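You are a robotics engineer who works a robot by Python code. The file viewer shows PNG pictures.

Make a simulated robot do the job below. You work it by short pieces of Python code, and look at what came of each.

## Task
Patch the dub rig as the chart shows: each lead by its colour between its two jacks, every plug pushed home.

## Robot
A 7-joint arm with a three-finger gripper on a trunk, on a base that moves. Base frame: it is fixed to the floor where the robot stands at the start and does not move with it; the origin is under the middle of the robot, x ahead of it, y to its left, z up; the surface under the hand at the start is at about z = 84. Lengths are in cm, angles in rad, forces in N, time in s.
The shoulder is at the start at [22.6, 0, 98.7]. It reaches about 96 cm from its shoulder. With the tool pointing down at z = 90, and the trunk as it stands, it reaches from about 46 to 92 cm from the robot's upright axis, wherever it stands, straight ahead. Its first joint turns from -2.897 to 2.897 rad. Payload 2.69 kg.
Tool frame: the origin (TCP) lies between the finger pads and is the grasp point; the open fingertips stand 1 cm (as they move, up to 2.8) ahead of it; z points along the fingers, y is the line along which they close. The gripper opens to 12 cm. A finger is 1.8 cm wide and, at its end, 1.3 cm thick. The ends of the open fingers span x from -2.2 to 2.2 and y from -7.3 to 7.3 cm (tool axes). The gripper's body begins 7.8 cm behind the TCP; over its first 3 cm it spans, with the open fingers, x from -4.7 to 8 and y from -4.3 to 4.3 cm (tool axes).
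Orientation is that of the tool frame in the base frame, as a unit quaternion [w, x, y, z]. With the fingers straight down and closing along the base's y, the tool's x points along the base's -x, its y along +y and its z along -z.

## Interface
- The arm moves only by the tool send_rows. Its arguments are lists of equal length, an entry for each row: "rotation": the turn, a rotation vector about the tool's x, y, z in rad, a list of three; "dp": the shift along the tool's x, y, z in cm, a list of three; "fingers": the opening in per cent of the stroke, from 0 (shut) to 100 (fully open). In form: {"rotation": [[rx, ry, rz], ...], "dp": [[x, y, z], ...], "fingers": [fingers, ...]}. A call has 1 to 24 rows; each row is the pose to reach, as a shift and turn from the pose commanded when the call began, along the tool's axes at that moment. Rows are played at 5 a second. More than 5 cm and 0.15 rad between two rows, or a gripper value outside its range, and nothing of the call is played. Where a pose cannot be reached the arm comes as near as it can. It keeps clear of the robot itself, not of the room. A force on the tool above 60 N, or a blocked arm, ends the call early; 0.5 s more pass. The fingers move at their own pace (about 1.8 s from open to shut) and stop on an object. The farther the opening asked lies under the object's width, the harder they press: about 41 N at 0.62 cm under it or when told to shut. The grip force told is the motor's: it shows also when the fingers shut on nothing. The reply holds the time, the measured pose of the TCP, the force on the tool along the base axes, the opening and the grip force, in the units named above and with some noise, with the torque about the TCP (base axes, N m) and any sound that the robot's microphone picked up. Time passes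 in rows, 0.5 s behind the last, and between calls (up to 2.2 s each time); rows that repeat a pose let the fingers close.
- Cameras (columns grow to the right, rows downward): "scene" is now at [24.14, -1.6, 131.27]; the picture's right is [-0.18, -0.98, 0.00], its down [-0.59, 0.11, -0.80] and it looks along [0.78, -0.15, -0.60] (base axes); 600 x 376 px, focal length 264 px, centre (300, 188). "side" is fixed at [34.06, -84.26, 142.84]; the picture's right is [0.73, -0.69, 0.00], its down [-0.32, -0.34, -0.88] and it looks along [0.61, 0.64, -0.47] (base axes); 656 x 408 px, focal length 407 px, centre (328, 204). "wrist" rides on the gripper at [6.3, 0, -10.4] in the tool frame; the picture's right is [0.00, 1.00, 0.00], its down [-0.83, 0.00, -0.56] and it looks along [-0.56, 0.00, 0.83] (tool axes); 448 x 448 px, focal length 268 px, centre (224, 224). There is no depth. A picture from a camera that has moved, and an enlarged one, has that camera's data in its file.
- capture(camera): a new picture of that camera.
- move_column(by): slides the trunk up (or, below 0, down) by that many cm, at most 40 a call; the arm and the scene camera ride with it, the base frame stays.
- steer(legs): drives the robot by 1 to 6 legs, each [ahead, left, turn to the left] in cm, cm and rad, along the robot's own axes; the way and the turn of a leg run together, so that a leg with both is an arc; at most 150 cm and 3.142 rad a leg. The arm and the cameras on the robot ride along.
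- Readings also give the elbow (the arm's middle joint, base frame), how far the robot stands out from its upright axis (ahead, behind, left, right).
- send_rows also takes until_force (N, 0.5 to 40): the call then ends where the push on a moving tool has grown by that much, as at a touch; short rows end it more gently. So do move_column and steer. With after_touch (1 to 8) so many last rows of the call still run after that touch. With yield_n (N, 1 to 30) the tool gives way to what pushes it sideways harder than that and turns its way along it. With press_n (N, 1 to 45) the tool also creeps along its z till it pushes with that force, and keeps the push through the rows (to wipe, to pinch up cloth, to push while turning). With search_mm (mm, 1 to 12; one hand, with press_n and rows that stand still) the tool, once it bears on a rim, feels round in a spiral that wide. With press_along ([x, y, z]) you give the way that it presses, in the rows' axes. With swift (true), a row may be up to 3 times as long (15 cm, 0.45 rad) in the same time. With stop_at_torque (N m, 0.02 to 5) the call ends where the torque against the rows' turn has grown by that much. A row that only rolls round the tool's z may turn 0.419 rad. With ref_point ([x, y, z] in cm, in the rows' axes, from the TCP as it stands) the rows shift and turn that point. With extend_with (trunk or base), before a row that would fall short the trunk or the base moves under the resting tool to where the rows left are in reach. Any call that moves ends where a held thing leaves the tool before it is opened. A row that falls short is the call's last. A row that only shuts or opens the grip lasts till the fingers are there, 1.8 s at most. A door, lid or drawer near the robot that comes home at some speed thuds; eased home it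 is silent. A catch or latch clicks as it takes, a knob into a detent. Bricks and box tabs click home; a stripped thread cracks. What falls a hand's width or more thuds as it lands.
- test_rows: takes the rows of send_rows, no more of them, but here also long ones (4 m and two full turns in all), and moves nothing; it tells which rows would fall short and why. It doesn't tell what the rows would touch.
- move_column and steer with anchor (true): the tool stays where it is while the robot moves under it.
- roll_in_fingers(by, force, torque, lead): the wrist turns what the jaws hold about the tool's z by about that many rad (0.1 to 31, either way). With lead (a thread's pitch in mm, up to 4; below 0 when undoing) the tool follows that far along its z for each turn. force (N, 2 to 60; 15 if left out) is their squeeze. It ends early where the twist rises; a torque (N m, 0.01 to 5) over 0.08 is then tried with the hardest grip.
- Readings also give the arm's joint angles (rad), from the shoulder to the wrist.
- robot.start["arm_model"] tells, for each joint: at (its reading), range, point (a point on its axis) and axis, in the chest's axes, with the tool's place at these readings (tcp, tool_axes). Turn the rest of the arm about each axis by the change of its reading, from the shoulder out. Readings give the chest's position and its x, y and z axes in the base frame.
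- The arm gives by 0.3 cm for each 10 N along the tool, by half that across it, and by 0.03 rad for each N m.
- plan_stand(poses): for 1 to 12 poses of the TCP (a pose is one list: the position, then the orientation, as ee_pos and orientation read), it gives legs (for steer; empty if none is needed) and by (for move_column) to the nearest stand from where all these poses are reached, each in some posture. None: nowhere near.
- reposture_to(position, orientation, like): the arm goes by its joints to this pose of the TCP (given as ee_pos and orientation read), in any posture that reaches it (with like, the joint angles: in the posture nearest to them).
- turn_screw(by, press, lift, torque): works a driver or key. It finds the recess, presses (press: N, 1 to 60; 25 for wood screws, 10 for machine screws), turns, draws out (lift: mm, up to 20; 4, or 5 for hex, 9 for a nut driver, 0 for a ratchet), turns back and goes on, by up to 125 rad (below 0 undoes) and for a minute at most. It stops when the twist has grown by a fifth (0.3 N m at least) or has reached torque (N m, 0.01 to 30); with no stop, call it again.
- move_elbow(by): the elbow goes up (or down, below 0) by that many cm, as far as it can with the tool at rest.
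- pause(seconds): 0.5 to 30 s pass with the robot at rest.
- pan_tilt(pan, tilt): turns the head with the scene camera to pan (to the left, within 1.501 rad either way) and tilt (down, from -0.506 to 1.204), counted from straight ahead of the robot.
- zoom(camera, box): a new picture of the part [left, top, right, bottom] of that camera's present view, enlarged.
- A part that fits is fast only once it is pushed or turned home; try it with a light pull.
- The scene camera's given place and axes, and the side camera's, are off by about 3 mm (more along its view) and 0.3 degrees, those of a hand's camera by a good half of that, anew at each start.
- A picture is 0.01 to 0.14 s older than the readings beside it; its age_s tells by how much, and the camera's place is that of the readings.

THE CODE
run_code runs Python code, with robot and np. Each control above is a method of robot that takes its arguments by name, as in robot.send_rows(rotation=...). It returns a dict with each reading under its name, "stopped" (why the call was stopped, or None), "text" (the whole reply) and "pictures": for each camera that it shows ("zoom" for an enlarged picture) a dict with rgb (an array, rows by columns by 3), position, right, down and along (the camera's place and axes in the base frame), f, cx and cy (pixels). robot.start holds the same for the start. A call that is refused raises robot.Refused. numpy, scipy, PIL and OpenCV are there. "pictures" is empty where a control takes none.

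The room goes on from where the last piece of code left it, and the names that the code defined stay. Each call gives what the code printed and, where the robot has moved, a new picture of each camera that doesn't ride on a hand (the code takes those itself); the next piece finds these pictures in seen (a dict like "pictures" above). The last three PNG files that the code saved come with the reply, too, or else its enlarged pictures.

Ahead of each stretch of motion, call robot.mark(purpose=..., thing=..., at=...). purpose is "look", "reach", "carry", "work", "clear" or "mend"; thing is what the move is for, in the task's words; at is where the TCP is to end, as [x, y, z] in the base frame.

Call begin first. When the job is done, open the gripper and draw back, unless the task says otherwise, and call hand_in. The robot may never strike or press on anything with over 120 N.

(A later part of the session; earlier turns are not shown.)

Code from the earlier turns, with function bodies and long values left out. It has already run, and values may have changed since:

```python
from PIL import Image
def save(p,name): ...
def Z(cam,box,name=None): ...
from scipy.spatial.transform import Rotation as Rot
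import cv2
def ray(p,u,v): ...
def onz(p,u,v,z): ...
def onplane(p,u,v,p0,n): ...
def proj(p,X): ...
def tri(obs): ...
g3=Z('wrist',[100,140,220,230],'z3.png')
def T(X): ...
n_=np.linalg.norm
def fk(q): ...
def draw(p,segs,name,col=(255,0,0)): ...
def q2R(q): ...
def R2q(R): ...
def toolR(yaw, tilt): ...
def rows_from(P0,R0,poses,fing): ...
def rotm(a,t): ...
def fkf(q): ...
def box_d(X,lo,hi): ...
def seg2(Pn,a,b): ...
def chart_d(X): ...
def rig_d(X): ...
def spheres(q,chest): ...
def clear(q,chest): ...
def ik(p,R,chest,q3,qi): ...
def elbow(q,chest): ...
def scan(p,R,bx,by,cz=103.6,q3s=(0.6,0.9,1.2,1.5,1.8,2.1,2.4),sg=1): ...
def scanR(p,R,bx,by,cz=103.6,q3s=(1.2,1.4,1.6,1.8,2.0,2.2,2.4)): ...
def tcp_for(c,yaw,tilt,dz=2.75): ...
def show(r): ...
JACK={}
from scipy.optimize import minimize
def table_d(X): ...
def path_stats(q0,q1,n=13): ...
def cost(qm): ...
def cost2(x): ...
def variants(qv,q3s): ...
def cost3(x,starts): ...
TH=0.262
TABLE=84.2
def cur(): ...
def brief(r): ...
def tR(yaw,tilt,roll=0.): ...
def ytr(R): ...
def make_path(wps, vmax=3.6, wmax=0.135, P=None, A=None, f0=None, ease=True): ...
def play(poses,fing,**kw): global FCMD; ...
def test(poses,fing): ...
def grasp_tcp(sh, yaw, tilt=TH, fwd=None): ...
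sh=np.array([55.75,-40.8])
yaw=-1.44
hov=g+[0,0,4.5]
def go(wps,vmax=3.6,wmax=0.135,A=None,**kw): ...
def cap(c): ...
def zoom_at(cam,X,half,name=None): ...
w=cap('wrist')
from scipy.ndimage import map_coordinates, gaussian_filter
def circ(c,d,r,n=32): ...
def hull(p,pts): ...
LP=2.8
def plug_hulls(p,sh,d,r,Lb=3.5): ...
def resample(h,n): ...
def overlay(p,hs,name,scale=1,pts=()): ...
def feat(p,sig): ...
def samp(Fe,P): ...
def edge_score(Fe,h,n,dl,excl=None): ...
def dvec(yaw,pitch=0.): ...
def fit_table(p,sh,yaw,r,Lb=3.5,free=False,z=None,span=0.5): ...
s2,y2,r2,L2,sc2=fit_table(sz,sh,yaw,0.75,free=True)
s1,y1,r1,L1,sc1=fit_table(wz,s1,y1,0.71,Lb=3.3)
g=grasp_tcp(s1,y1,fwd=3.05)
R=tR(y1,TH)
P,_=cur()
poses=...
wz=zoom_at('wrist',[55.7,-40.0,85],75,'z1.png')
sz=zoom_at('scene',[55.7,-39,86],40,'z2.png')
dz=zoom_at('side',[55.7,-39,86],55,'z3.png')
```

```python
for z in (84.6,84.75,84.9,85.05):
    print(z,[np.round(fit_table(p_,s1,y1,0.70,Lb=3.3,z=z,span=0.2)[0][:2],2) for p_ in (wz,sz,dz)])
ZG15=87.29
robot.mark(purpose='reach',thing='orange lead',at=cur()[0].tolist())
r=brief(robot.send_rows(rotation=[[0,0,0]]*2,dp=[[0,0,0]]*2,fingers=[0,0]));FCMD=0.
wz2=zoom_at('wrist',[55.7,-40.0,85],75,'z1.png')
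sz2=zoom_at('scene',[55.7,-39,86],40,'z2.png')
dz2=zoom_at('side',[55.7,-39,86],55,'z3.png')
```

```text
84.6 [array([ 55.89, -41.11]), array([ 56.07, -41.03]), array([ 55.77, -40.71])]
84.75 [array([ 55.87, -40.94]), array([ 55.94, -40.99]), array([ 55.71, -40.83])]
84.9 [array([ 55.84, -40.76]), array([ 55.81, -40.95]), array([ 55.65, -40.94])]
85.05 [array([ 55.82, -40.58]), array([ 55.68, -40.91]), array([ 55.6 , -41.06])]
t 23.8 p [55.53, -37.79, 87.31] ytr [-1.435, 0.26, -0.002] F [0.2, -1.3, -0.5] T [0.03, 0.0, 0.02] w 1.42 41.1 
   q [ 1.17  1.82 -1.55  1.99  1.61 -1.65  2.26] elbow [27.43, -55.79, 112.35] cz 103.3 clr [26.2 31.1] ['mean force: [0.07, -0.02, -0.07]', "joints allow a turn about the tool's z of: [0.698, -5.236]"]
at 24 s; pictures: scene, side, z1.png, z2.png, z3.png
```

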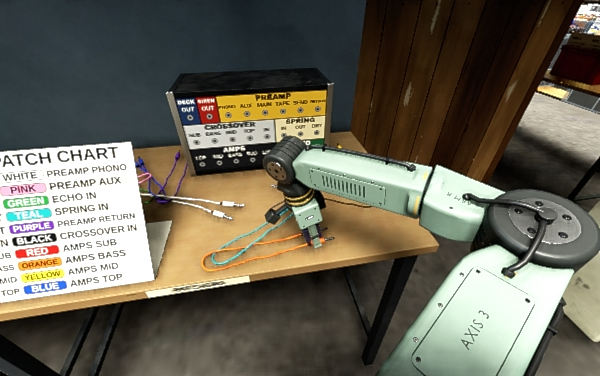

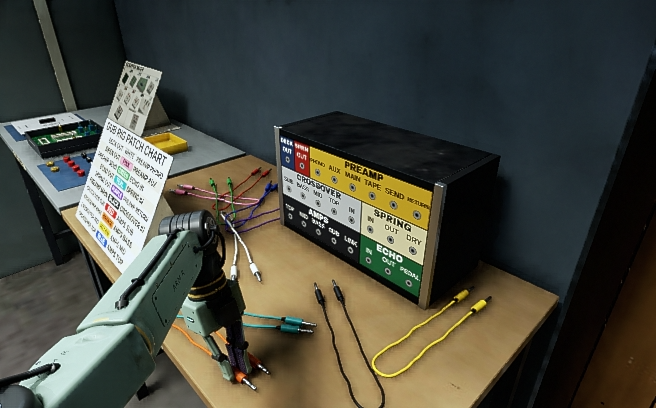

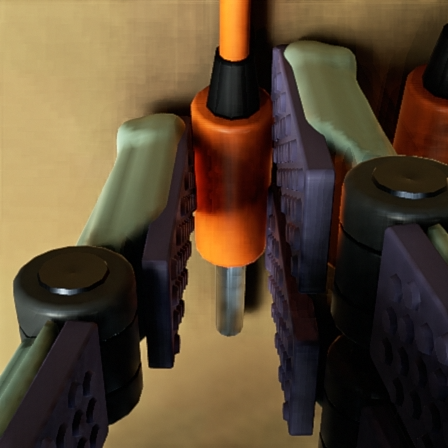

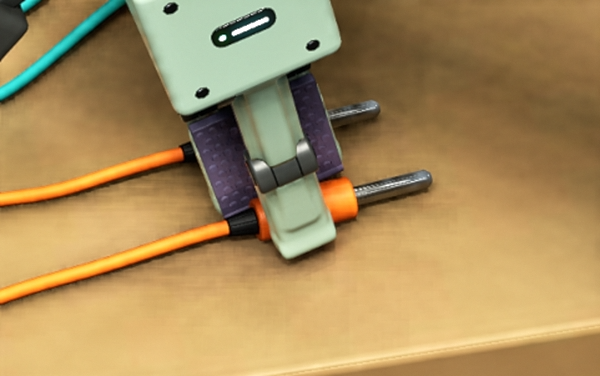

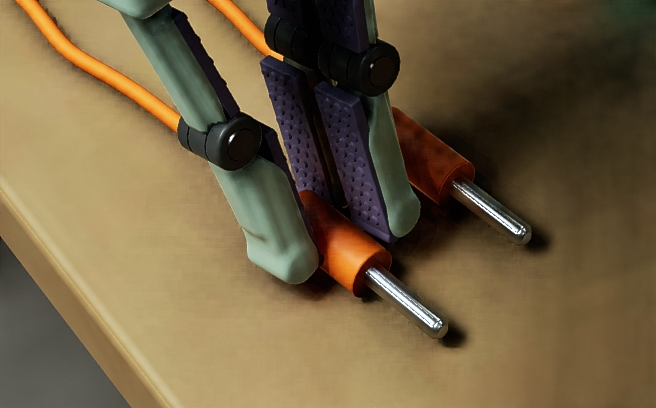

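```python
TABLE=84.17
def in_hand_from_table(p,sh,yaw,r,Lb=3.3,name=None):
    s,y,_,_,sc=fit_table(p,sh,yaw,r,Lb=Lb,span=0.25);P,R=cur()
    if name: overlay(p,plug_hulls(p,s,dvec(y),r,Lb),name)
    return R.T@(s-P),R.T@dvec(y)
HS,HD=in_hand_from_table(wz2,s1,y1,0.70,name='z1.png');print(HS,HD)
P,R=cur();a=ytr(R)
j=JACK['AMPS BASS']
robot.mark(purpose='carry',thing='orange lead',at=[89.5,float(j[1]),91.0])
r=go([(P+[0,0.5,4],(a[0],TH,0),0),([56.5,j[1],94],(0,TH,0),0)])
if r and not r['stopped'] and r['width']>1.1:
    r=brief(robot.steer(legs=[[26,0,0]]))
w=cap('wrist');save(w,'z2.png')
```

```text
[-2.2   0.02  3.11] [-0.97 -0.01  0.26]
t 27.1 p [56.56, -19.27, 93.88] ytr [0.003, 0.263, 0.004] F [0.1, 0.7, -0.6] T [0.0, -0.02, -0.04] w 1.42 41.6 
   q [ 0.94  1.78 -1.32  2.09  1.64 -1.58  1.18] elbow [34.21, -51.55, 111.8] cz 103.36 clr [17.2 35.3] ["joints allow a turn about the tool's z of: [1.745, -4.189]"] 
t 29.4 p [83.12, -19.19, 93.96] ytr [0.003, 0.263, 0.004] F [1.0, -0.4, -1.0] T [0.01, -0.05, 0.0] w 1.42 40.3 
   q [ 0.94  1.78 -1.32  2.09  1.64 -1.58  1.18] elbow [61.02, -51.33, 111.89] cz 103.31 clr [15.6  9.1]
at 29 s; pictures: scene, side, z1.png, z2.png
```

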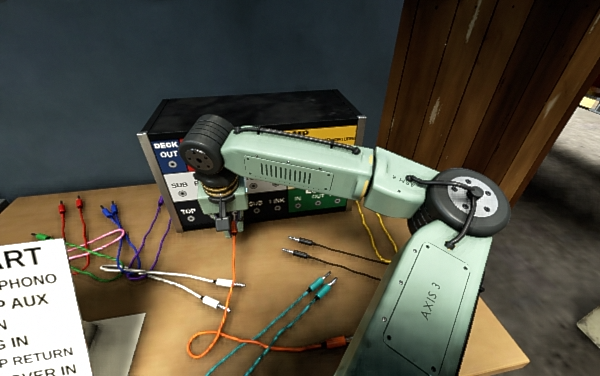

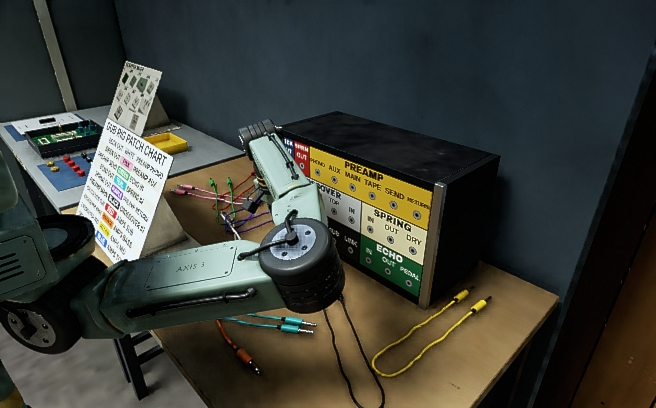

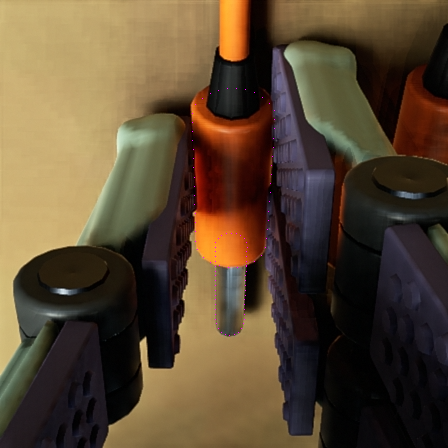

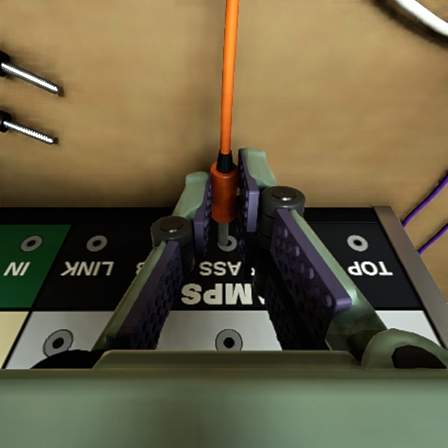

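```python
TT=np.linspace(0,2*np.pi,28,endpoint=False);CY=np.stack([0*TT,np.cos(TT),np.sin(TT)],1)
def gray(p,sig): return gaussian_filter(np.asarray(p['rgb']).astype(float).mean(2),sig)
def gs(G,uv): return map_coordinates(G,[uv[:,1]-.5,uv[:,0]-.5],order=1,mode='nearest')
def jack_score(p,G,c):
    a=gs(G,proj(p,c+CY*0.12));b=gs(G,proj(p,c+CY*0.26));d=gs(G,proj(p,c+CY*0.48));e=gs(G,proj(p,c+CY*0.66))
    inner=(a.mean()+b.mean())/2;ring=np.r_[d,e]
    return (ring.mean()-inner-1.5*ring.std()-1.0*np.r_[a,b].std())/(ring.mean()+10)
def find_jacks(p,off=np.zeros(3),span=0.7,thr=0.3):
    out={};H,W=p['rgb'].shape[:2];G=gray(p,0.6)
    for nm,j in JACK.items():
        c=j+off
        if (c-p['position'])@p['along']<3: continue
        u,v=proj(p,c)
        if not(8<u<W-8 and 8<v<H-8): continue
        gg=np.arange(-span,span+.01,0.1);cs=[c+[0,a,b] for a in gg for b in gg];sc=[jack_score(p,G,x) for x in cs];c0=cs[int(np.argmax(sc))]
        o=minimize(lambda x:-jack_score(p,G,c0+[0,*x]),[0,0],method='Nelder-Mead',options=dict(initial_simplex=[[0,0],[.05,0],[0,.05]],xatol=2e-3,fatol=1e-4))
        if -o.fun>thr: out[nm]=(c0+[0,*o.x],-o.fun)
    return out
def panel_fit(p,J):
    A=np.zeros((3,3));b=np.zeros(3)
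    for nm,(c,s) in J.items():
        d=c-p['position'];d/=n_(d);M=np.eye(3)-np.outer(d,d);A+=M;b+=M@(c-JACK[nm])
    return np.linalg.lstsq(A,b,rcond=None)[0]
J=find_jacks(w)
for nm,(c,s) in J.items(): print(nm,c-JACK[nm],round(s,2))
print(panel_fit(w,J))
overlay(w,[],'z1.png',2,[c for c,s in J.values()])
P,R=cur()
wz=zoom_at('wrist',P+R@HS,60);overlay(wz,plug_hulls(wz,P+R@HS,R@HD,0.70,3.3),'z2.png',1)
```

```text
CROSSOVER MID [ 0.    0.29 -0.17] 0.6
CROSSOVER IN [ 0.    0.41 -0.16] 0.65
AMPS TOP [ 0.    0.18 -0.08] 0.63
AMPS LINK [0.   0.4  0.01] 0.59
ECHO IN [0.   0.49 0.02] 0.58
[ 0.21  0.28 -0.2 ]
at 29 s; pictures: z1.png, z2.png
```

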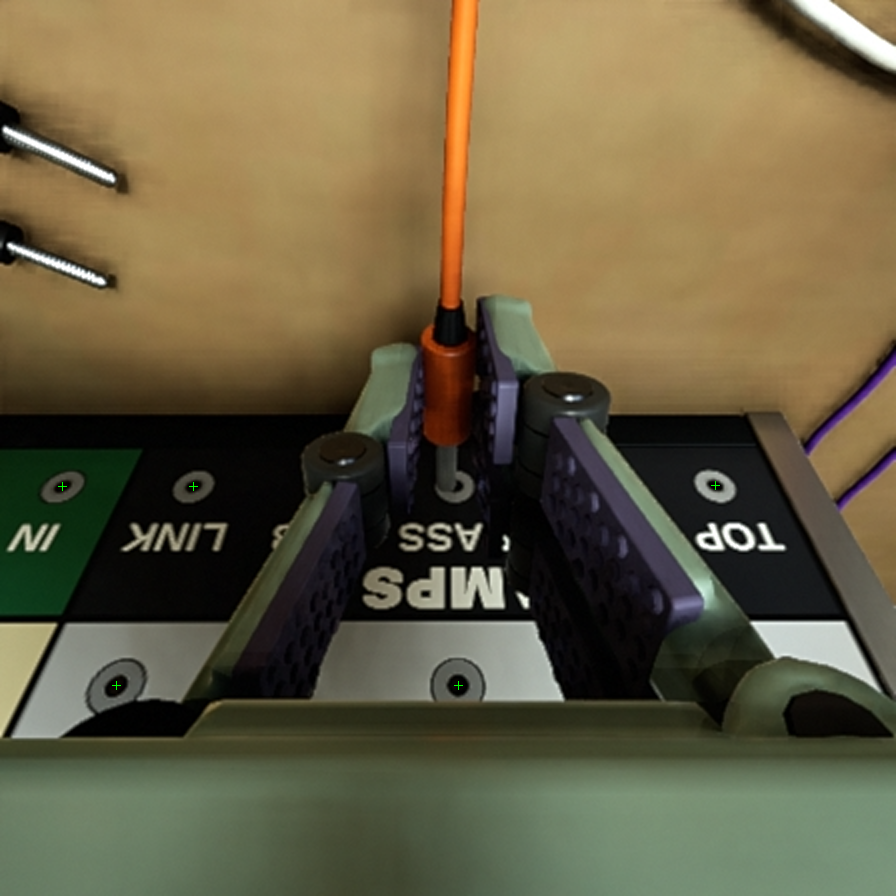

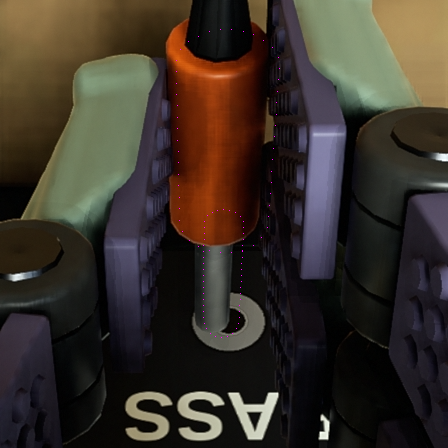

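```python
caps=[robot.capture(camera='wrist') for i in range(8)]
print(caps[0].keys())
Cp=np.array([c['pictures']['wrist']['position'] for c in caps]);print(Cp.std(0),Cp.mean(0))
Ca=np.array([c['pictures']['wrist']['along'] for c in caps]);print(Ca.std(0)*100)
P,R=cur();print(np.round(R.T@(Cp.mean(0)-P),3),np.round(R.T@Ca.mean(0),4))
print([ (round(wz2['cx'],1),round(wz2['cy'],1),wz2['f']),(wz['cx'],wz['cy'],wz['f'])])
w0=robot.start['pictures']['wrist'] if 'wrist' in robot.start['pictures'] else None
print(caps[0]['pictures']['wrist']['along'].tolist(),caps[0]['pictures']['wrist']['position'].tolist())
def common(p,f=1000,cx=224,cy=300):
    s=f/p['f'];M=np.array([[s,0,cx-s*p['cx']],[0,s,cy-s*p['cy']]]);return cv2.warpAffine(np.asarray(p['rgb']).astype(np.uint8),M,(448,448),flags=cv2.INTER_CUBIC)
Image.fromarray(np.hstack([common(wz2),common(wz)])).save('z1.png')
```

```text
dict_keys(['stopped', 'text', 'taken', 'pictures'])
[0. 0. 0.] [ 74.37 -19.36 102.32]
[0. 0. 0.]
[  6.28  -0.12 -10.35] [-0.55  0.    0.83]
[(231.2, 270.0, 800.9), (215.8, 249.8, 1001.2)]
[0.7517, 0.005, -0.6594] [74.37, -19.36, 102.32]
at 29 s; pictures: z1.png
```

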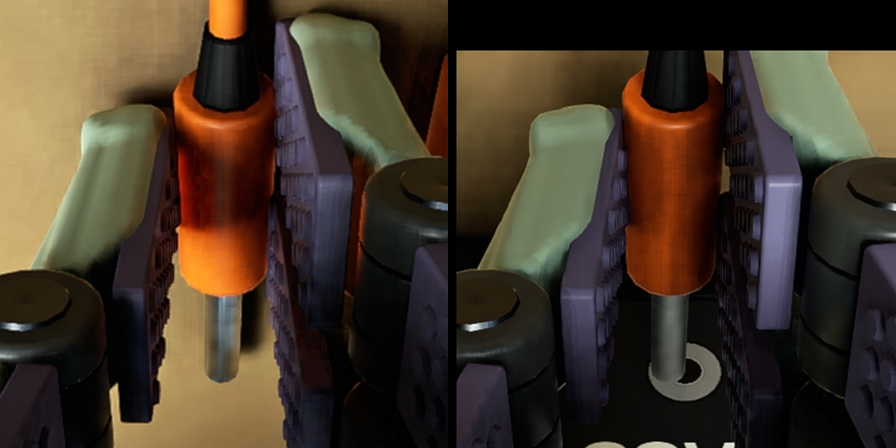

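```python
print(g3['along'].tolist(),g3['right'].tolist(),g3['position'].tolist())
al=np.arcsin(g3['along'][0]);print(al)
RM=np.array([[0,1,0],[-np.cos(al),0,-np.sin(al)],[-np.sin(al),0,np.cos(al)]]).T  # columns: right, down, along in tool axes
CM=np.array([6.25,-0.08,-10.36])
def pose_of(p):
    Rc=Rot.from_matrix(np.stack([p['right'],p['down'],p['along']],1)).as_matrix();R=Rc@RM.T;return np.array(p['position'])-R@CM,R
def cur(): return pose_of(cap('wrist'))
def in_hand_from_table(p,sh,yaw,r,Lb=3.3,name=None):
    s,y,_,_,sc=fit_table(p,sh,yaw,r,Lb=Lb,span=0.25);P,R=pose_of(p)
    if name: overlay(p,plug_hulls(p,s,dvec(y),r,Lb),name)
    return R.T@(s-P),R.T@dvec(y)
HS,HD=in_hand_from_table(wz2,s1,y1,0.70);print(HS,np.round(HD,3).tolist(),pose_of(wz2)[0])
P,R=cur();print(P,ytr(R).round(4).tolist())
overlay(wz,plug_hulls(wz,P+R@HS,R@HD,0.70,3.3),'z2.png',1)
# zoomed looks at the visible jacks
for nm in J:
    pz=zoom_at('wrist',J[nm][0],40);Jz=find_jacks(pz,J[nm][0]-JACK[nm],span=0.2);print(nm,{k:(c-JACK[k]).round(2).tolist() for k,(c,s) in Jz.items()})
```

```text
[0.5558, 0.001, -0.8313] [-0.0031, 1.0, -0.0008] [45.06, -32.15, 110.38]
0.5893249864660464
[-2.17 -0.08  3.14] [-0.966, -0.012, 0.258] [ 55.62 -37.79  87.35]
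[ 83.08 -19.22  93.93] [0.0048, 0.2614, 0.002]
CROSSOVER MID {'CROSSOVER MID': [0.0, 0.3, -0.25]}
CROSSOVER IN {'CROSSOVER IN': [0.0, 0.41, -0.17]}
AMPS TOP {'AMPS TOP': [0.0, 0.18, -0.07]}
AMPS LINK {'AMPS LINK': [0.0, 0.38, 0.04]}
ECHO IN {'ECHO IN': [0.0, 0.49, 0.02]}
at 29 s; pictures: z2.png
```

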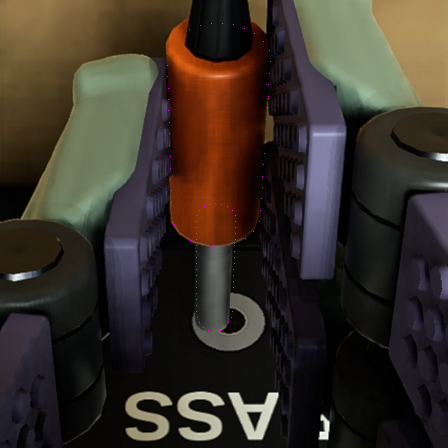

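```python
off=panel_fit(w,J);print(off)
pz=zoom_at('wrist',[92.7,-29,86],50,'z1.png')
pz2=zoom_at('wrist',[92.7,-6,86],50,'z2.png')
for dx in (0,0.2,0.4):
    jl=onplane(w,*proj(w,J['AMPS LINK'][0]),[92.56+dx,0,0],np.array([1,0,0]));jt=onplane(w,*proj(w,J['AMPS TOP'][0]),[92.56+dx,0,0],np.array([1,0,0]))
    print(dx,jl,jt,(jt-jl)[1]/4,[onplane(w,u,v,[92.56+dx,0,0],np.array([1,0,0])) for u,v in [(100,207.3),(350,206.5)]])
```

```text
[ 0.21  0.28 -0.2 ]
0 [ 92.56 -30.01  88.56] [92.56 -7.85 88.47] 5.539686254060388 [array([ 92.56, -31.03,  84.28]), array([92.56, -7.14, 84.1 ])]
0.2 [ 92.76 -30.12  88.4 ] [92.76 -7.72 88.32] 5.600595393742196 [array([ 92.76, -31.16,  84.08]), array([92.76, -7.  , 83.9 ])]
0.4 [ 92.96 -30.24  88.25] [92.96 -7.59 88.17] 5.661504533424004 [array([ 92.96, -31.29,  83.88]), array([92.96, -6.87, 83.7 ])]
at 29 s; pictures: z1.png, z2.png
```

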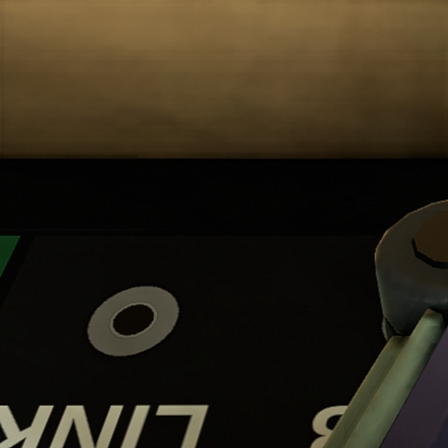

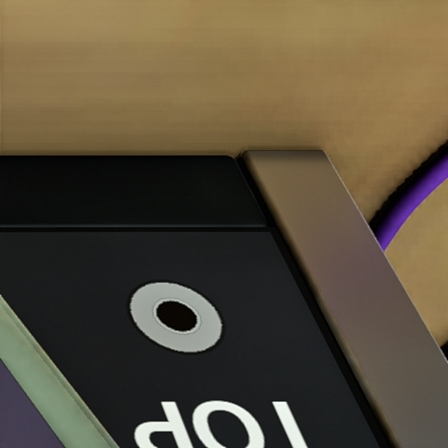

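```python
TABLE=84.0
for k in JACK:
    ci=round((-8.03-JACK[k][1])/5.595);ri=round((105.0-JACK[k][2])/8.23)
    JACK[k]=np.array([92.77,-7.72-5.6*ci,88.35+8.23*(2-ri)])
HS,HD=in_hand_from_table(wz2,s1+[0,-0.2,0],y1,0.71);print(HS,np.round(HD,3).tolist())
def plug_pose(sh_world,tilt0=TH):
    # tool pose that puts the held plug's shoulder at sh_world, its axis along +x
    R=tR(0,tilt0);d=R@HD;ax=np.cross(d,[1,0,0]);R=Rot.from_rotvec(ax*np.arcsin(min(1,n_(ax)))/max(n_(ax),1e-9)).as_matrix()@R
    return np.array(sh_world)-R@HS,R
j=JACK['AMPS BASS']
pp,Rp=plug_pose(j-[LP+0.6,0,0]);print(pp,ytr(Rp))
robot.mark(purpose='carry',thing='orange lead',at=plug_pose(j)[0].tolist())
r=go([(pp,ytr(Rp),0)],vmax=2.0)
def check(j,r_=0.71,name='z1.png',half=45):
    P,R=cur();pz=zoom_at('wrist',P+R@(HS+HD*1.8),half)
    overlay(pz,list(plug_hulls(pz,P+R@HS,R@HD,r_,3.3))+[hull(pz,j+CY*0.9),hull(pz,j+CY*0.36)],name,1)
    tip=P+R@(HS+HD*LP);print('tip-jack',tip-j,'dir',(R@HD).round(3).tolist());return pz
w=cap('wrist');J=find_jacks(w);print({k:(c-JACK[k]).round(2).tolist() for k,(c,s) in J.items()},panel_fit(w,J))
check(j)
sz=zoom_at('scene',j,40,'z2.png')
```

```text
[-2.31 -0.08  3.35] [-0.966, -0.014, 0.258]
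[ 86.28 -18.89  90.99] [0.01 0.26 0.  ]
t 30.7 p [86.61, -18.71, 90.86] ytr [0.01, 0.261, 0.003] F [0.0, 0.1, -0.1] T [0.0, 0.03, 0.01] w 1.42 41.3 
   q [ 0.89  1.74 -1.4   2.01  1.56 -1.54  1.13] elbow [62.64, -50.28, 109.64] cz 103.27 clr [16.6  5.3] ["joints allow a turn about the tool's z of: [1.745, -4.014]"] 
{'AMPS TOP': [0.0, 0.05, 0.09], 'AMPS SUB': [0.0, 0.1, 0.16], 'AMPS LINK': [0.0, 0.14, 0.18]} [0.07 0.08 0.09]
tip-jack [-0.4   0.07 -0.04] dir [1.0, -0.0, -0.001]
at 31 s; pictures: scene, side, z1.png, z2.png
```

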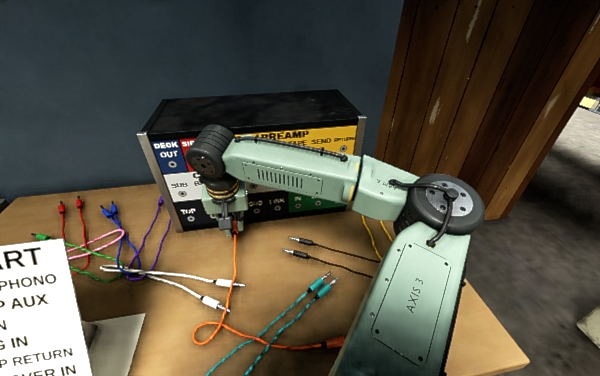

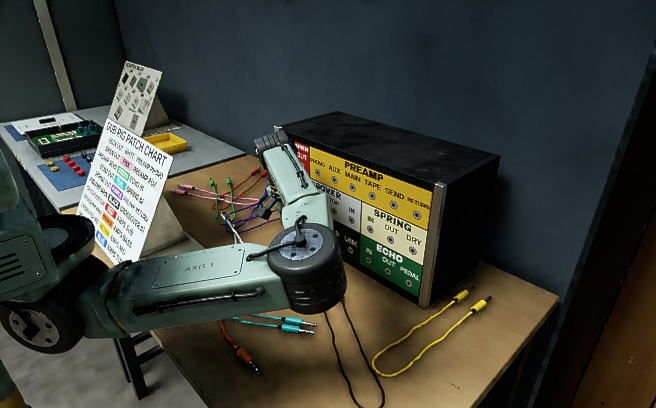

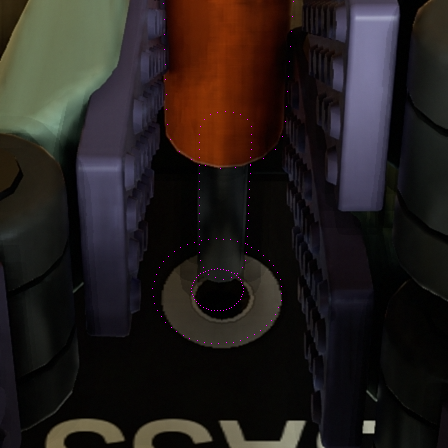

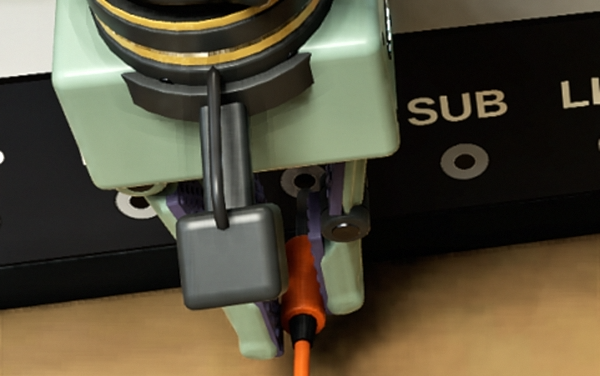

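```python
def shift_rows(dws,fing,**kw):
    # rows that shift the tool by world vectors, no turn
    global FCMD
    P,R=cur();r=robot.send_rows(rotation=[[0,0,0]]*len(dws),dp=[(R.T@np.array(d,float)).tolist() for d in dws],fingers=[float(f) for f in (fing if np.ndim(fing) else [fing]*len(dws))],**kw)
    FCMD=(fing[-1] if np.ndim(fing) else fing)*0.12
    return brief(r)
def rel(j,verbose=True):
    w=cap('wrist');J=find_jacks(w,span=0.5);P,R=pose_of(w)
    off=panel_fit(w,J) if len(J)>=2 else np.zeros(3)
    e=P+R@HS-(j+off)
    if verbose: print('n',len(J),'off',off,'shoulder-jack',e,'dir',(R@HD).round(3).tolist())
    return e
robot.mark(purpose='work',thing='orange lead',at=plug_pose(j)[0].tolist())
dws=[[0.1,0.01,0.13]]+[[x,0.01,0.13] for x in np.arange(0.4,3.75,0.3)]
r=shift_rows(dws,0,until_force=10)
e=rel(j);check(j);sz=zoom_at('scene',j,40,'z2.png')
```

```text
t 33.5 p [89.01, -18.79, 91.0] ytr [0.012, 0.267, 0.0] F [3.9, 1.6, -1.3] T [0.07, -0.03, 0.03] w 1.42 41.6 
   q [ 0.85  1.74 -1.42  1.93  1.55 -1.53  1.08] elbow [63.45, -49.4, 110.16] cz 103.38 clr [18.   2.9] ["joints allow a turn about the tool's z of: [1.92, -4.014]", "stopped in row 11: the force on the tool changed by as much as was asked; the commanded pose now lies on the row's line, as far along as the tool got"] STOP:stopped in row 11: the force on the tool changed by as much as was asked; the commanded pose now lies on the row's line, as far along as the tool got
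n 4 off [ 0.13  0.13 -0.03] shoulder-jack [-0.75  0.01  0.04] dir [1.0, 0.004, 0.006]
tip-jack [2.18 0.15 0.03] dir [1.0, 0.004, 0.006]
at 34 s; pictures: scene, side, z1.png, z2.png
```

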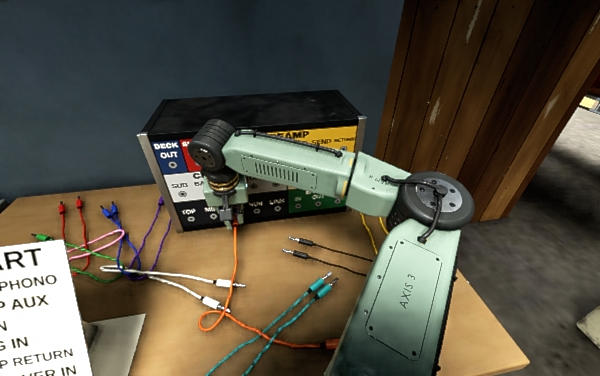

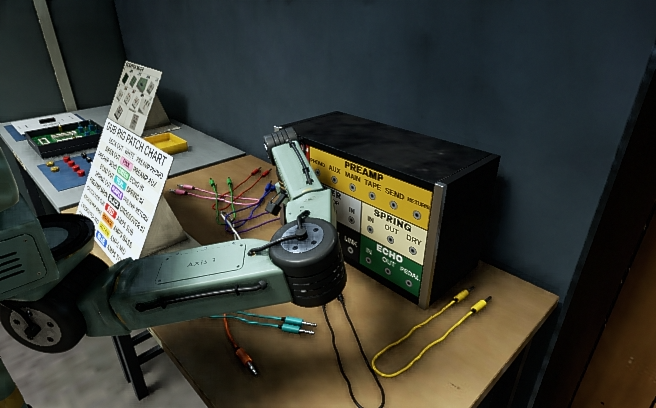

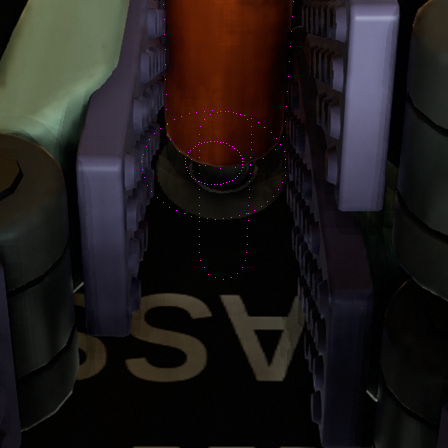

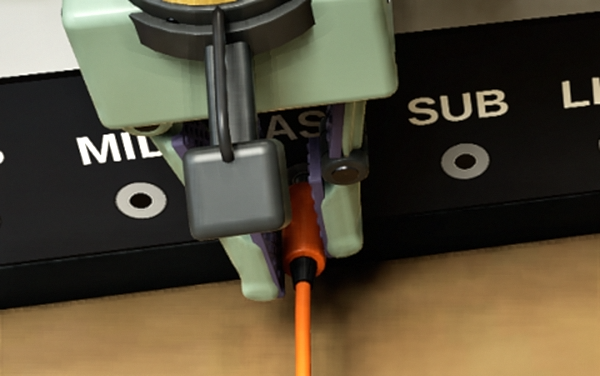

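```python
dws=[[x,0.0,0.0] for x in np.arange(0.2,1.45,0.15)]
r=shift_rows(dws,0,until_force=32)
e=rel(j);check(j);sz=zoom_at('scene',j,40,'z2.png')
```

```text
t 35.6 p [89.79, -18.72, 91.17] ytr [0.014, 0.251, -0.002] F [-10.5, -1.3, 2.0] T [0.01, 0.19, -0.02] w 1.42 41.2 
   q [ 0.83  1.73 -1.42  1.88  1.55 -1.54  1.06] elbow [64.06, -48.56, 109.98] cz 103.5 clr [18.7  1.9] ["joints allow a turn about the tool's z of: [1.92, -4.014]", 'heard: snap'] 
n 4 off [0.02 0.04 0.07] shoulder-jack [0.02 0.01 0.07] dir [1.0, 0.005, -0.008]
tip-jack [2.83 0.06 0.12] dir [1.0, 0.005, -0.008]
at 36 s; pictures: scene, side, z1.png, z2.png
```

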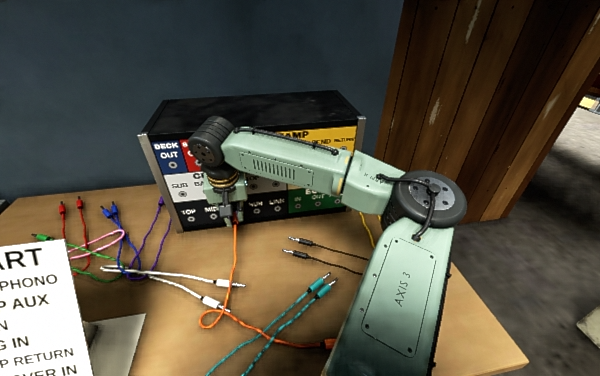

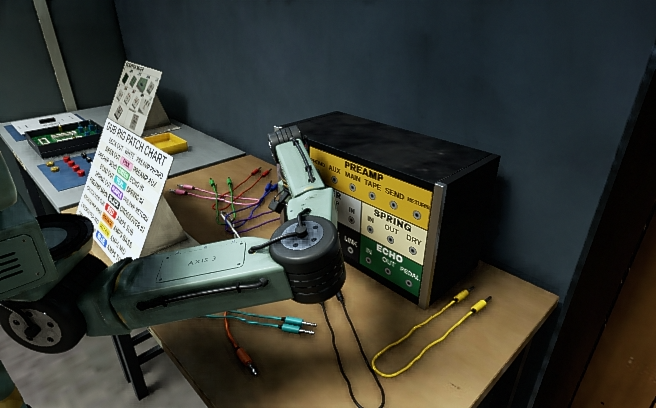

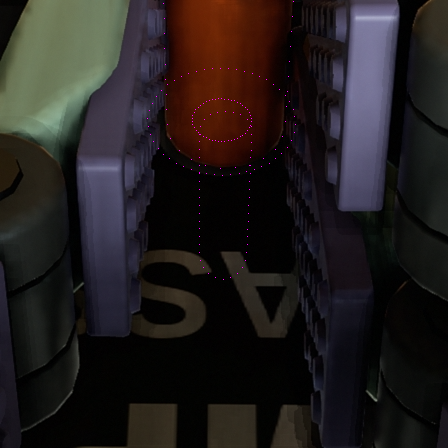

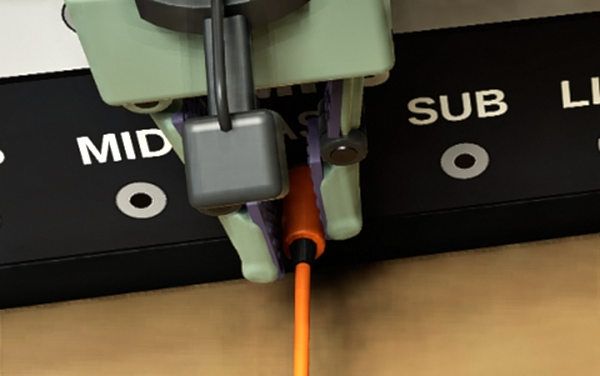

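```python
r=shift_rows([[-0.4,0,0],[-0.75,0,0],[-0.9,0,0],[-0.9,0,0],[-0.9,0,0]],0)
e=rel(j)
sc=cap('scene')
t1=zoom_at('scene',[68,-32,85],75,'z1.png')
t2=zoom_at('scene',[90,15,85],90,'z2.png')
```

```text
t 36.7 p [89.7, -18.88, 91.01] ytr [0.014, 0.269, 0.0] F [9.5, 0.9, -2.6] T [0.02, -0.11, 0.04] w 1.42 41.0 
   q [ 0.84  1.73 -1.41  1.91  1.54 -1.53  1.07] elbow [63.5, -49.16, 109.84] cz 103.37 clr [18.5  2.3] ['mean force: [8.66, 0.65, -1.71]', "joints allow a turn about the tool's z of: [1.92, -4.014]"] 
n 4 off [ 0.05  0.06 -0.01] shoulder-jack [-0.08 -0.01  0.05] dir [1.0, 0.002, 0.006]
at 37 s; pictures: scene, side, z1.png, z2.png
```

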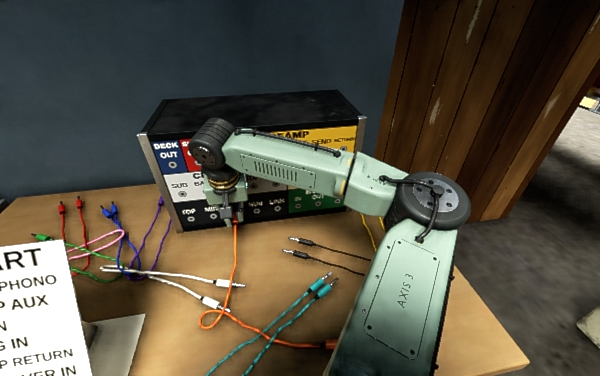

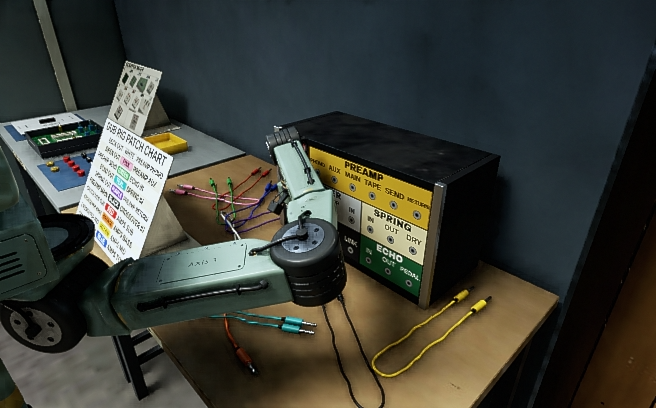

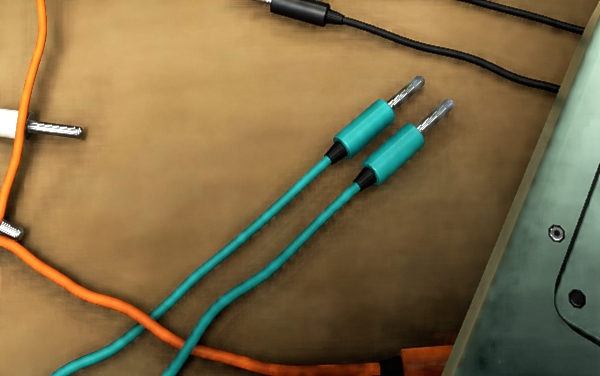

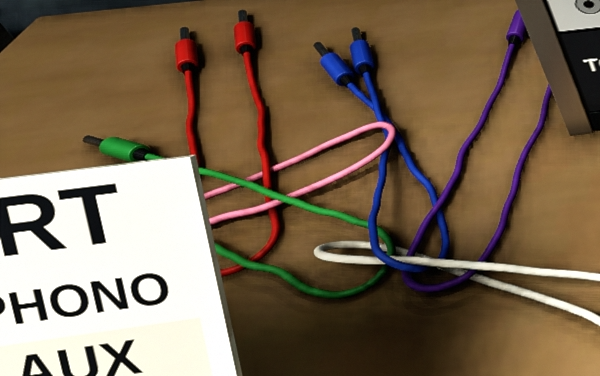

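```python
def est(p,tip,rear,r=0.71):
    a=onz(p,*tip,TABLE+r);b=onz(p,*rear,TABLE+r);yaw=np.arctan2(*(a-b)[[1,0]]);c=(a+b)/2;return c+dvec(yaw)*(3.3-LP)/2,yaw,n_(a-b)
for tip,rear in [((421,77),(341,149)),((451,100),(370,173))]:
    s,y,L=est(t1,tip,rear);print(s,y,L,fit_table(t1,s,y,0.71,Lb=3.3,free=True,span=0.2))
FWD=3.2
def grasp_tcp(sh,yaw,tilt=TH,fwd=None):
    f=dvec(yaw)
    if fwd is None: fwd=2.2*np.cos(tilt)+2.8*np.sin(tilt)+0.33
    p=np.array([sh[0],sh[1],0])-f*fwd;p[2]=TABLE+2.2*np.sin(tilt)+2.8*np.cos(tilt)+0.04;return p
def release(neutral=0.0,op=2.8,thing=''):
    P,R=cur();robot.mark(purpose='clear',thing=thing,at=(P+[-2,0,4]).tolist())
    return shift_rows([[neutral,0,0]]*2,[op/12*100]*2)
g=grasp_tcp(s,y);hov=g-dvec(y)*3.0+[0,0,4]
release(0.4,3.0,'orange lead')
P,R=cur()
robot.mark(purpose='reach',thing='teal lead',at=g.tolist())
r=go([(P+[-1.8,0,3.0],(0,TH,0),3.0),(P+[-7,-4,5.0],(-0.15,TH,0),3.0),(hov,(y,TH,0),3.0)])
wz=zoom_at('wrist',s-dvec(y)*3,100,'z1.png')
oz=zoom_at('scene',JACK['AMPS BASS'],30,'z2.png')
od=zoom_at('side',JACK['AMPS BASS'],40,'z3.png')
```

```text
[ 71.86 -37.49  84.71] -0.9877797527972227 6.486093505407157 (array([ 71.83, -37.58,  84.71]), np.float64(-1.0111315177241502), np.float64(0.722286819140171), np.float64(3.0423425464124003), np.float64(8.014059867527223))
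[ 70.17 -38.72  84.71] -1.006865248623067 6.449104023716546 (array([ 70.1 , -38.75,  84.71]), np.float64(-1.0160690191725605), np.float64(0.7143555931478278), np.float64(2.995545111777771), np.float64(7.585359431742784))
t 37.3 p [89.57, -18.97, 91.15] ytr [0.014, 0.261, 0.002] F [1.7, 0.4, 0.0] T [-0.01, -0.02, 0.03] w 2.96 0.0 
   q [ 0.84  1.73 -1.41  1.9   1.54 -1.54  1.06] elbow [63.79, -48.97, 109.61] cz 103.44 clr [18.6  2.2] ["joints allow a turn about the tool's z of: [1.92, -4.014]"] 
t 40.2 p [66.89, -33.36, 91.39] ytr [-1.013, 0.26, 0.002] F [0.1, 0.1, 0.8] T [-0.01, 0.02, -0.01] w 2.96 0.0 
   q [ 1.46  1.82 -1.24  2.53  1.76 -1.68  2.11] elbow [44.7, -58.97, 113.72] cz 103.58 clr [21.7 22.1] ["joints allow a turn about the tool's z of: [0.873, -5.061]"]
at 40 s; pictures: scene, side, z1.png, z2.png, z3.png
```

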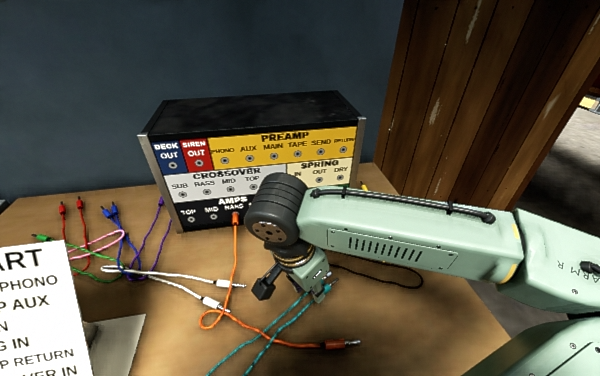

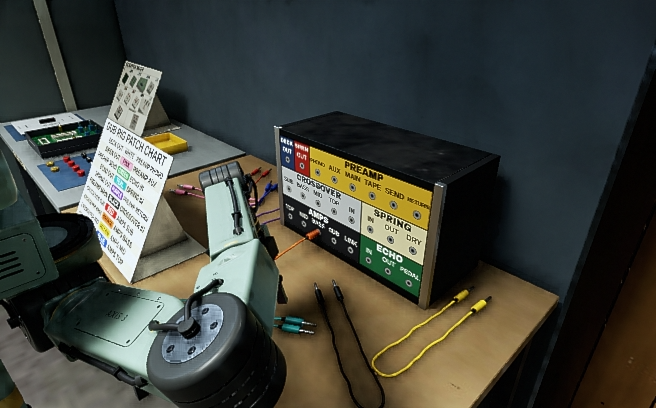

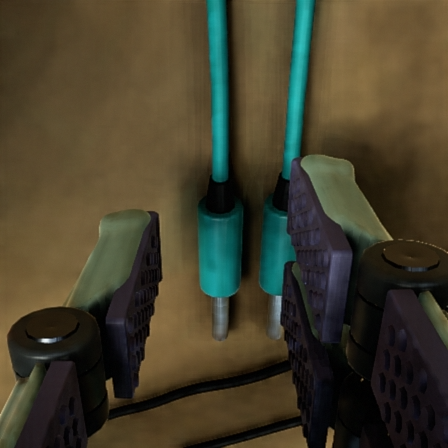

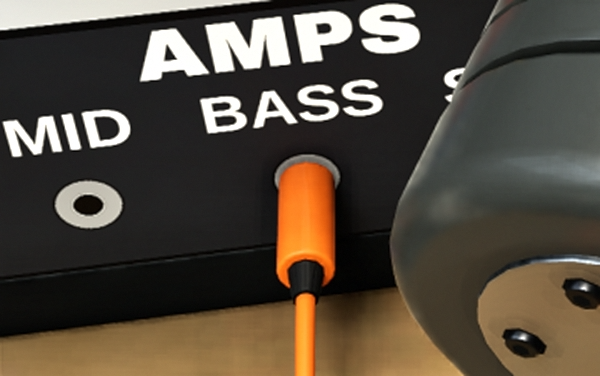

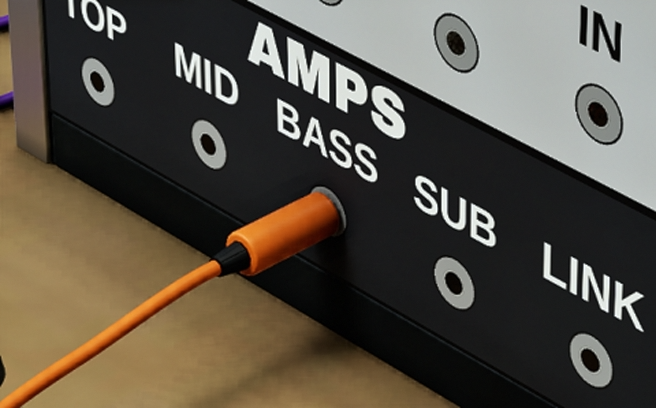

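```python
sB,yB,rB,LB,_=fit_table(wz,s,y,0.71,Lb=3.1,free=True,span=0.3);print(sB,yB,rB,LB)
overlay(wz,plug_hulls(wz,sB,dvec(yB),rB,LB),'z1.png',2)
def local(p,u,v,z,s,y):
    d=onz(p,u,v,z)-s;f=dvec(y);return np.array([d@f,d@np.array([-f[1],f[0],0])])
for nm,(u,v,z) in dict(A_tip=(276,338,84.71),A_boot=(290,180,84.7),A_lead1=(297,110,84.4),A_lead2=(305,0,84.25),B_boot=(220,181,84.7),B_lead1=(219,110,84.4),B_lead2=(217,0,84.25),B_tip=(221,339,84.71),B_rear=(220,205,84.71)).items(): print(nm,local(wz,u,v,z,sB,yB))
g=grasp_tcp(sB,yB,fwd=3.1);f=dvec(yB);l=np.array([-f[1],f[0],0]);R=tR(yB,TH)
poses=[(g-f*3.9-l*1.1+[0,0,2],R),(g-f*3.9-l*1.1+[0,0,0.1],R),(g-f*2,R),(g,R)]
print(test(poses,[25]*4))
```

```text
[ 69.91 -38.56  84.71] -1.0159093374701513 0.7138993373910738 2.6892154774188164
A_tip [2.81 2.17]
A_boot [-4.38  2.05]
A_lead1 [-6.44  2.08]
A_lead2 [-9.2  2. ]
B_boot [-4.33 -0.02]
B_lead1 [-6.43 -0.06]
B_lead2 [-9.18 -0.12]
B_tip [2.89 0.05]
B_rear [-3.47 -0.02]
would fall short: row 1, 2 (row 1: joint 4 at its end (1 is at the shoulder); short by 1.0 cm and 0.0 rad; another posture of the arm reaches the last pose; with extend_with the robot looks for a place from which the rows are in reach)
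at 40 s; pictures: scene, side, z1.png
```

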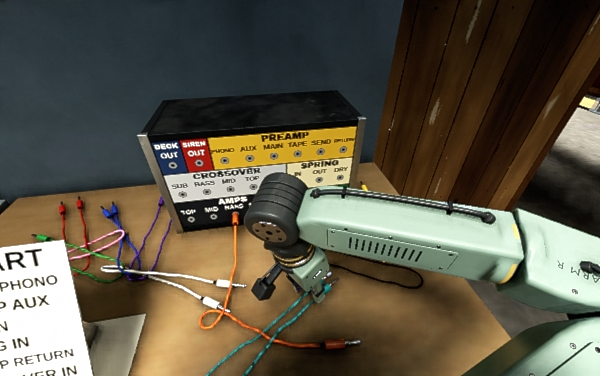

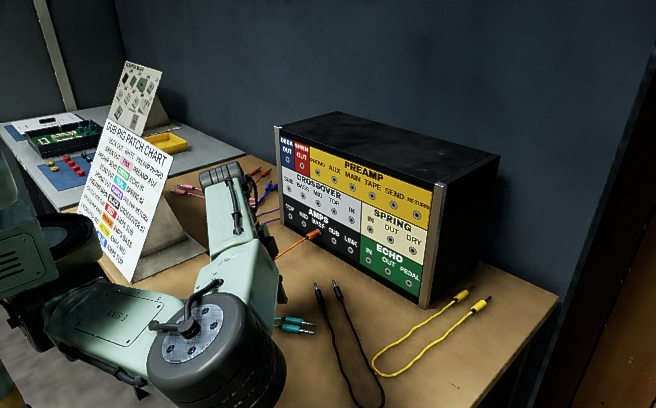

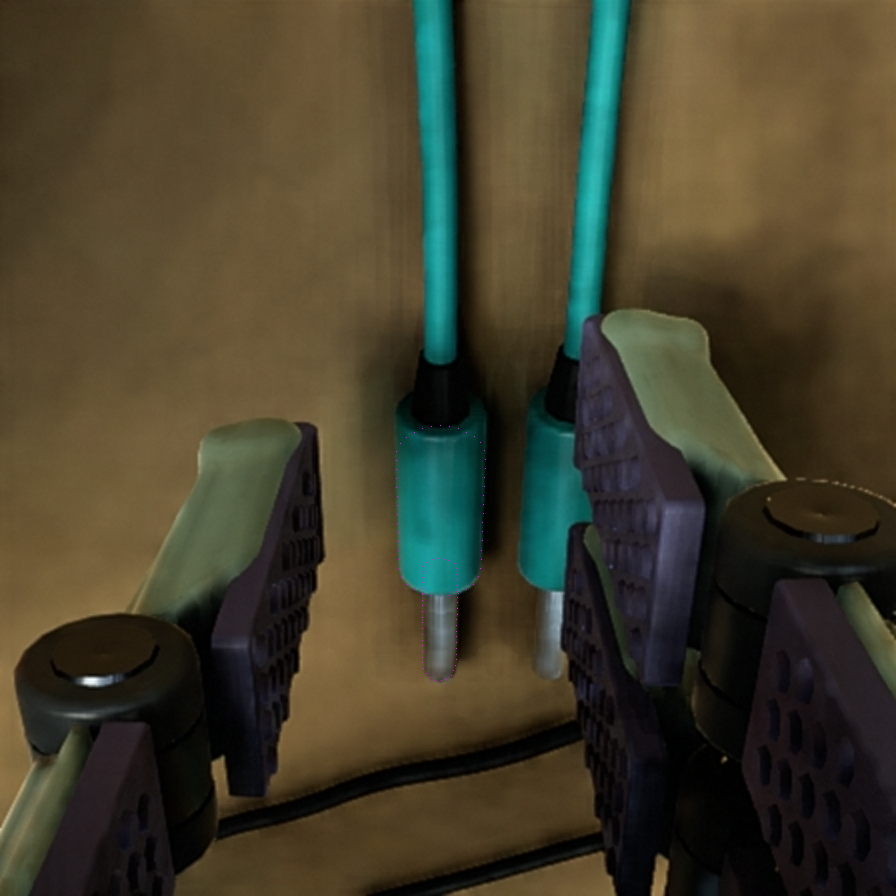

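```python
def boot_hull(p,sh,d,Lb=3.3): return hull(p,np.vstack([circ(sh-d*(Lb-0.05),d,.52),circ(sh-d*(Lb+1.0),d,.36)]))
def fit_table(p,sh,yaw,r,Lb=3.3,free=False,z=None,span=0.5):
    x=np.r_[sh[0],sh[1],yaw*3,r,Lb]
    ppc=p['f']/n_(np.r_[sh[:2],85]-p['position'])
    for sig in (0.1*ppc,0.04*ppc):
        Fe=feat(p,sig)
        def c(y):
            rr,L=(y[3],y[4]) if free else (r,Lb);s_=np.r_[y[0],y[1],TABLE+r if z is None else z];d=dvec(y[2]/3)
            b,pn=plug_hulls(p,s_,d,rr,L)
            return -edge_score(Fe,b,70,sig*1.2,boot_hull(p,s_,d,L))-0.6*edge_score(Fe,pn,40,sig*1.2,b)
        k=5 if free else 3
        starts=[x[:k]]
        if sig>0.05*ppc and span:
            G=[x[:k]+np.r_[a,b,cc,0,0][:k] for a in np.linspace(-span,span,5) for b in np.linspace(-span,span,5) for cc in (-.3,0,.3)]
            starts=sorted(G,key=c)[:2]
        os_=[minimize(c,s,method='Nelder-Mead',options=dict(initial_simplex=np.vstack([s,s+np.eye(k)*sig/ppc*1.5]),xatol=3e-3,fatol=1e-3)) for s in starts]
        o=min(os_,key=lambda o:o.fun);x[:k]=o.x
    return np.r_[x[:2],TABLE+r if z is None else z],x[2]/3,x[3],x[4],-o.fun
sB,yB,rB,LB,_=fit_table(wz,sB,yB,0.71,span=0.2);print(sB,yB)
def lp(s,y,a,lat,tilt,up=0.):
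    # pose with the grip's middle at a (along the plug, from its shoulder) and lat (to its left), fingertips 'up' over the table
    f=dvec(y);l=np.array([-f[1],f[0],0]);p=np.array([s[0],s[1],0])+f*a+l*(lat+0.08);p[2]=TABLE+2.2*np.sin(tilt)+2.8*np.cos(tilt)+0.04+up
    return p,tR(y,tilt)
keys=[(-6.4,-0.7,0.19,3.0),(-6.7,-1.09,0.12,1.8),(-6.7,-1.09,0.10,1.0),(-6.7,-1.09,0.10,0.5),(-6.7,-1.09,0.10,0.12),(-6.5,-0.5,0.10,0.1),(-6.2,0.3,0.11,0.1),(-5.6,0.2,0.13,0.1),(-4.8,-0.15,0.17,0.1),(-4.0,-0.25,0.22,0.08),(-3.4,-0.25,0.25,0.05),(-3.15,-0.2,TH,0.0)]
poses=[lp(sB,yB,*k) for k in keys];t=test(poses,[24.7]*len(poses));print(t)
if 'every row' in t:
    robot.mark(purpose='reach',thing='teal lead',at=poses[-1][0].tolist())
    r=play(poses,[25]*len(poses),until_force=5)
    wz=zoom_at('wrist',sB-dvec(yB)*1,85,'z1.png');sz=zoom_at('scene',sB,45,'z2.png')
```

```text
[ 69.92 -38.57  84.71] -1.0156774636357666
every row is in reach
t 44.2 p [67.73, -35.16, 87.08] ytr [-1.022, 0.213, 0.002] F [-0.1, -0.6, 0.1] T [-0.02, 0.0, -0.03] w 2.96 0.0 
   q [ 1.5   1.75 -1.38  2.51  1.64 -1.64  2.05] elbow [43.66, -59.97, 110.27] cz 103.34 clr [23.9 20.6] ["joints allow a turn about the tool's z of: [0.873, -5.061]", "stopped in row 11: the force on the tool changed by as much as was asked; the commanded pose now lies on the row's line, as far along as the tool got"] STOP:stopped in row 11: the force on the tool changed by as much as was asked; the commanded pose now lies on the row's line, as far along as the tool got
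at 44 s; pictures: scene, side, z1.png, z2.png
```

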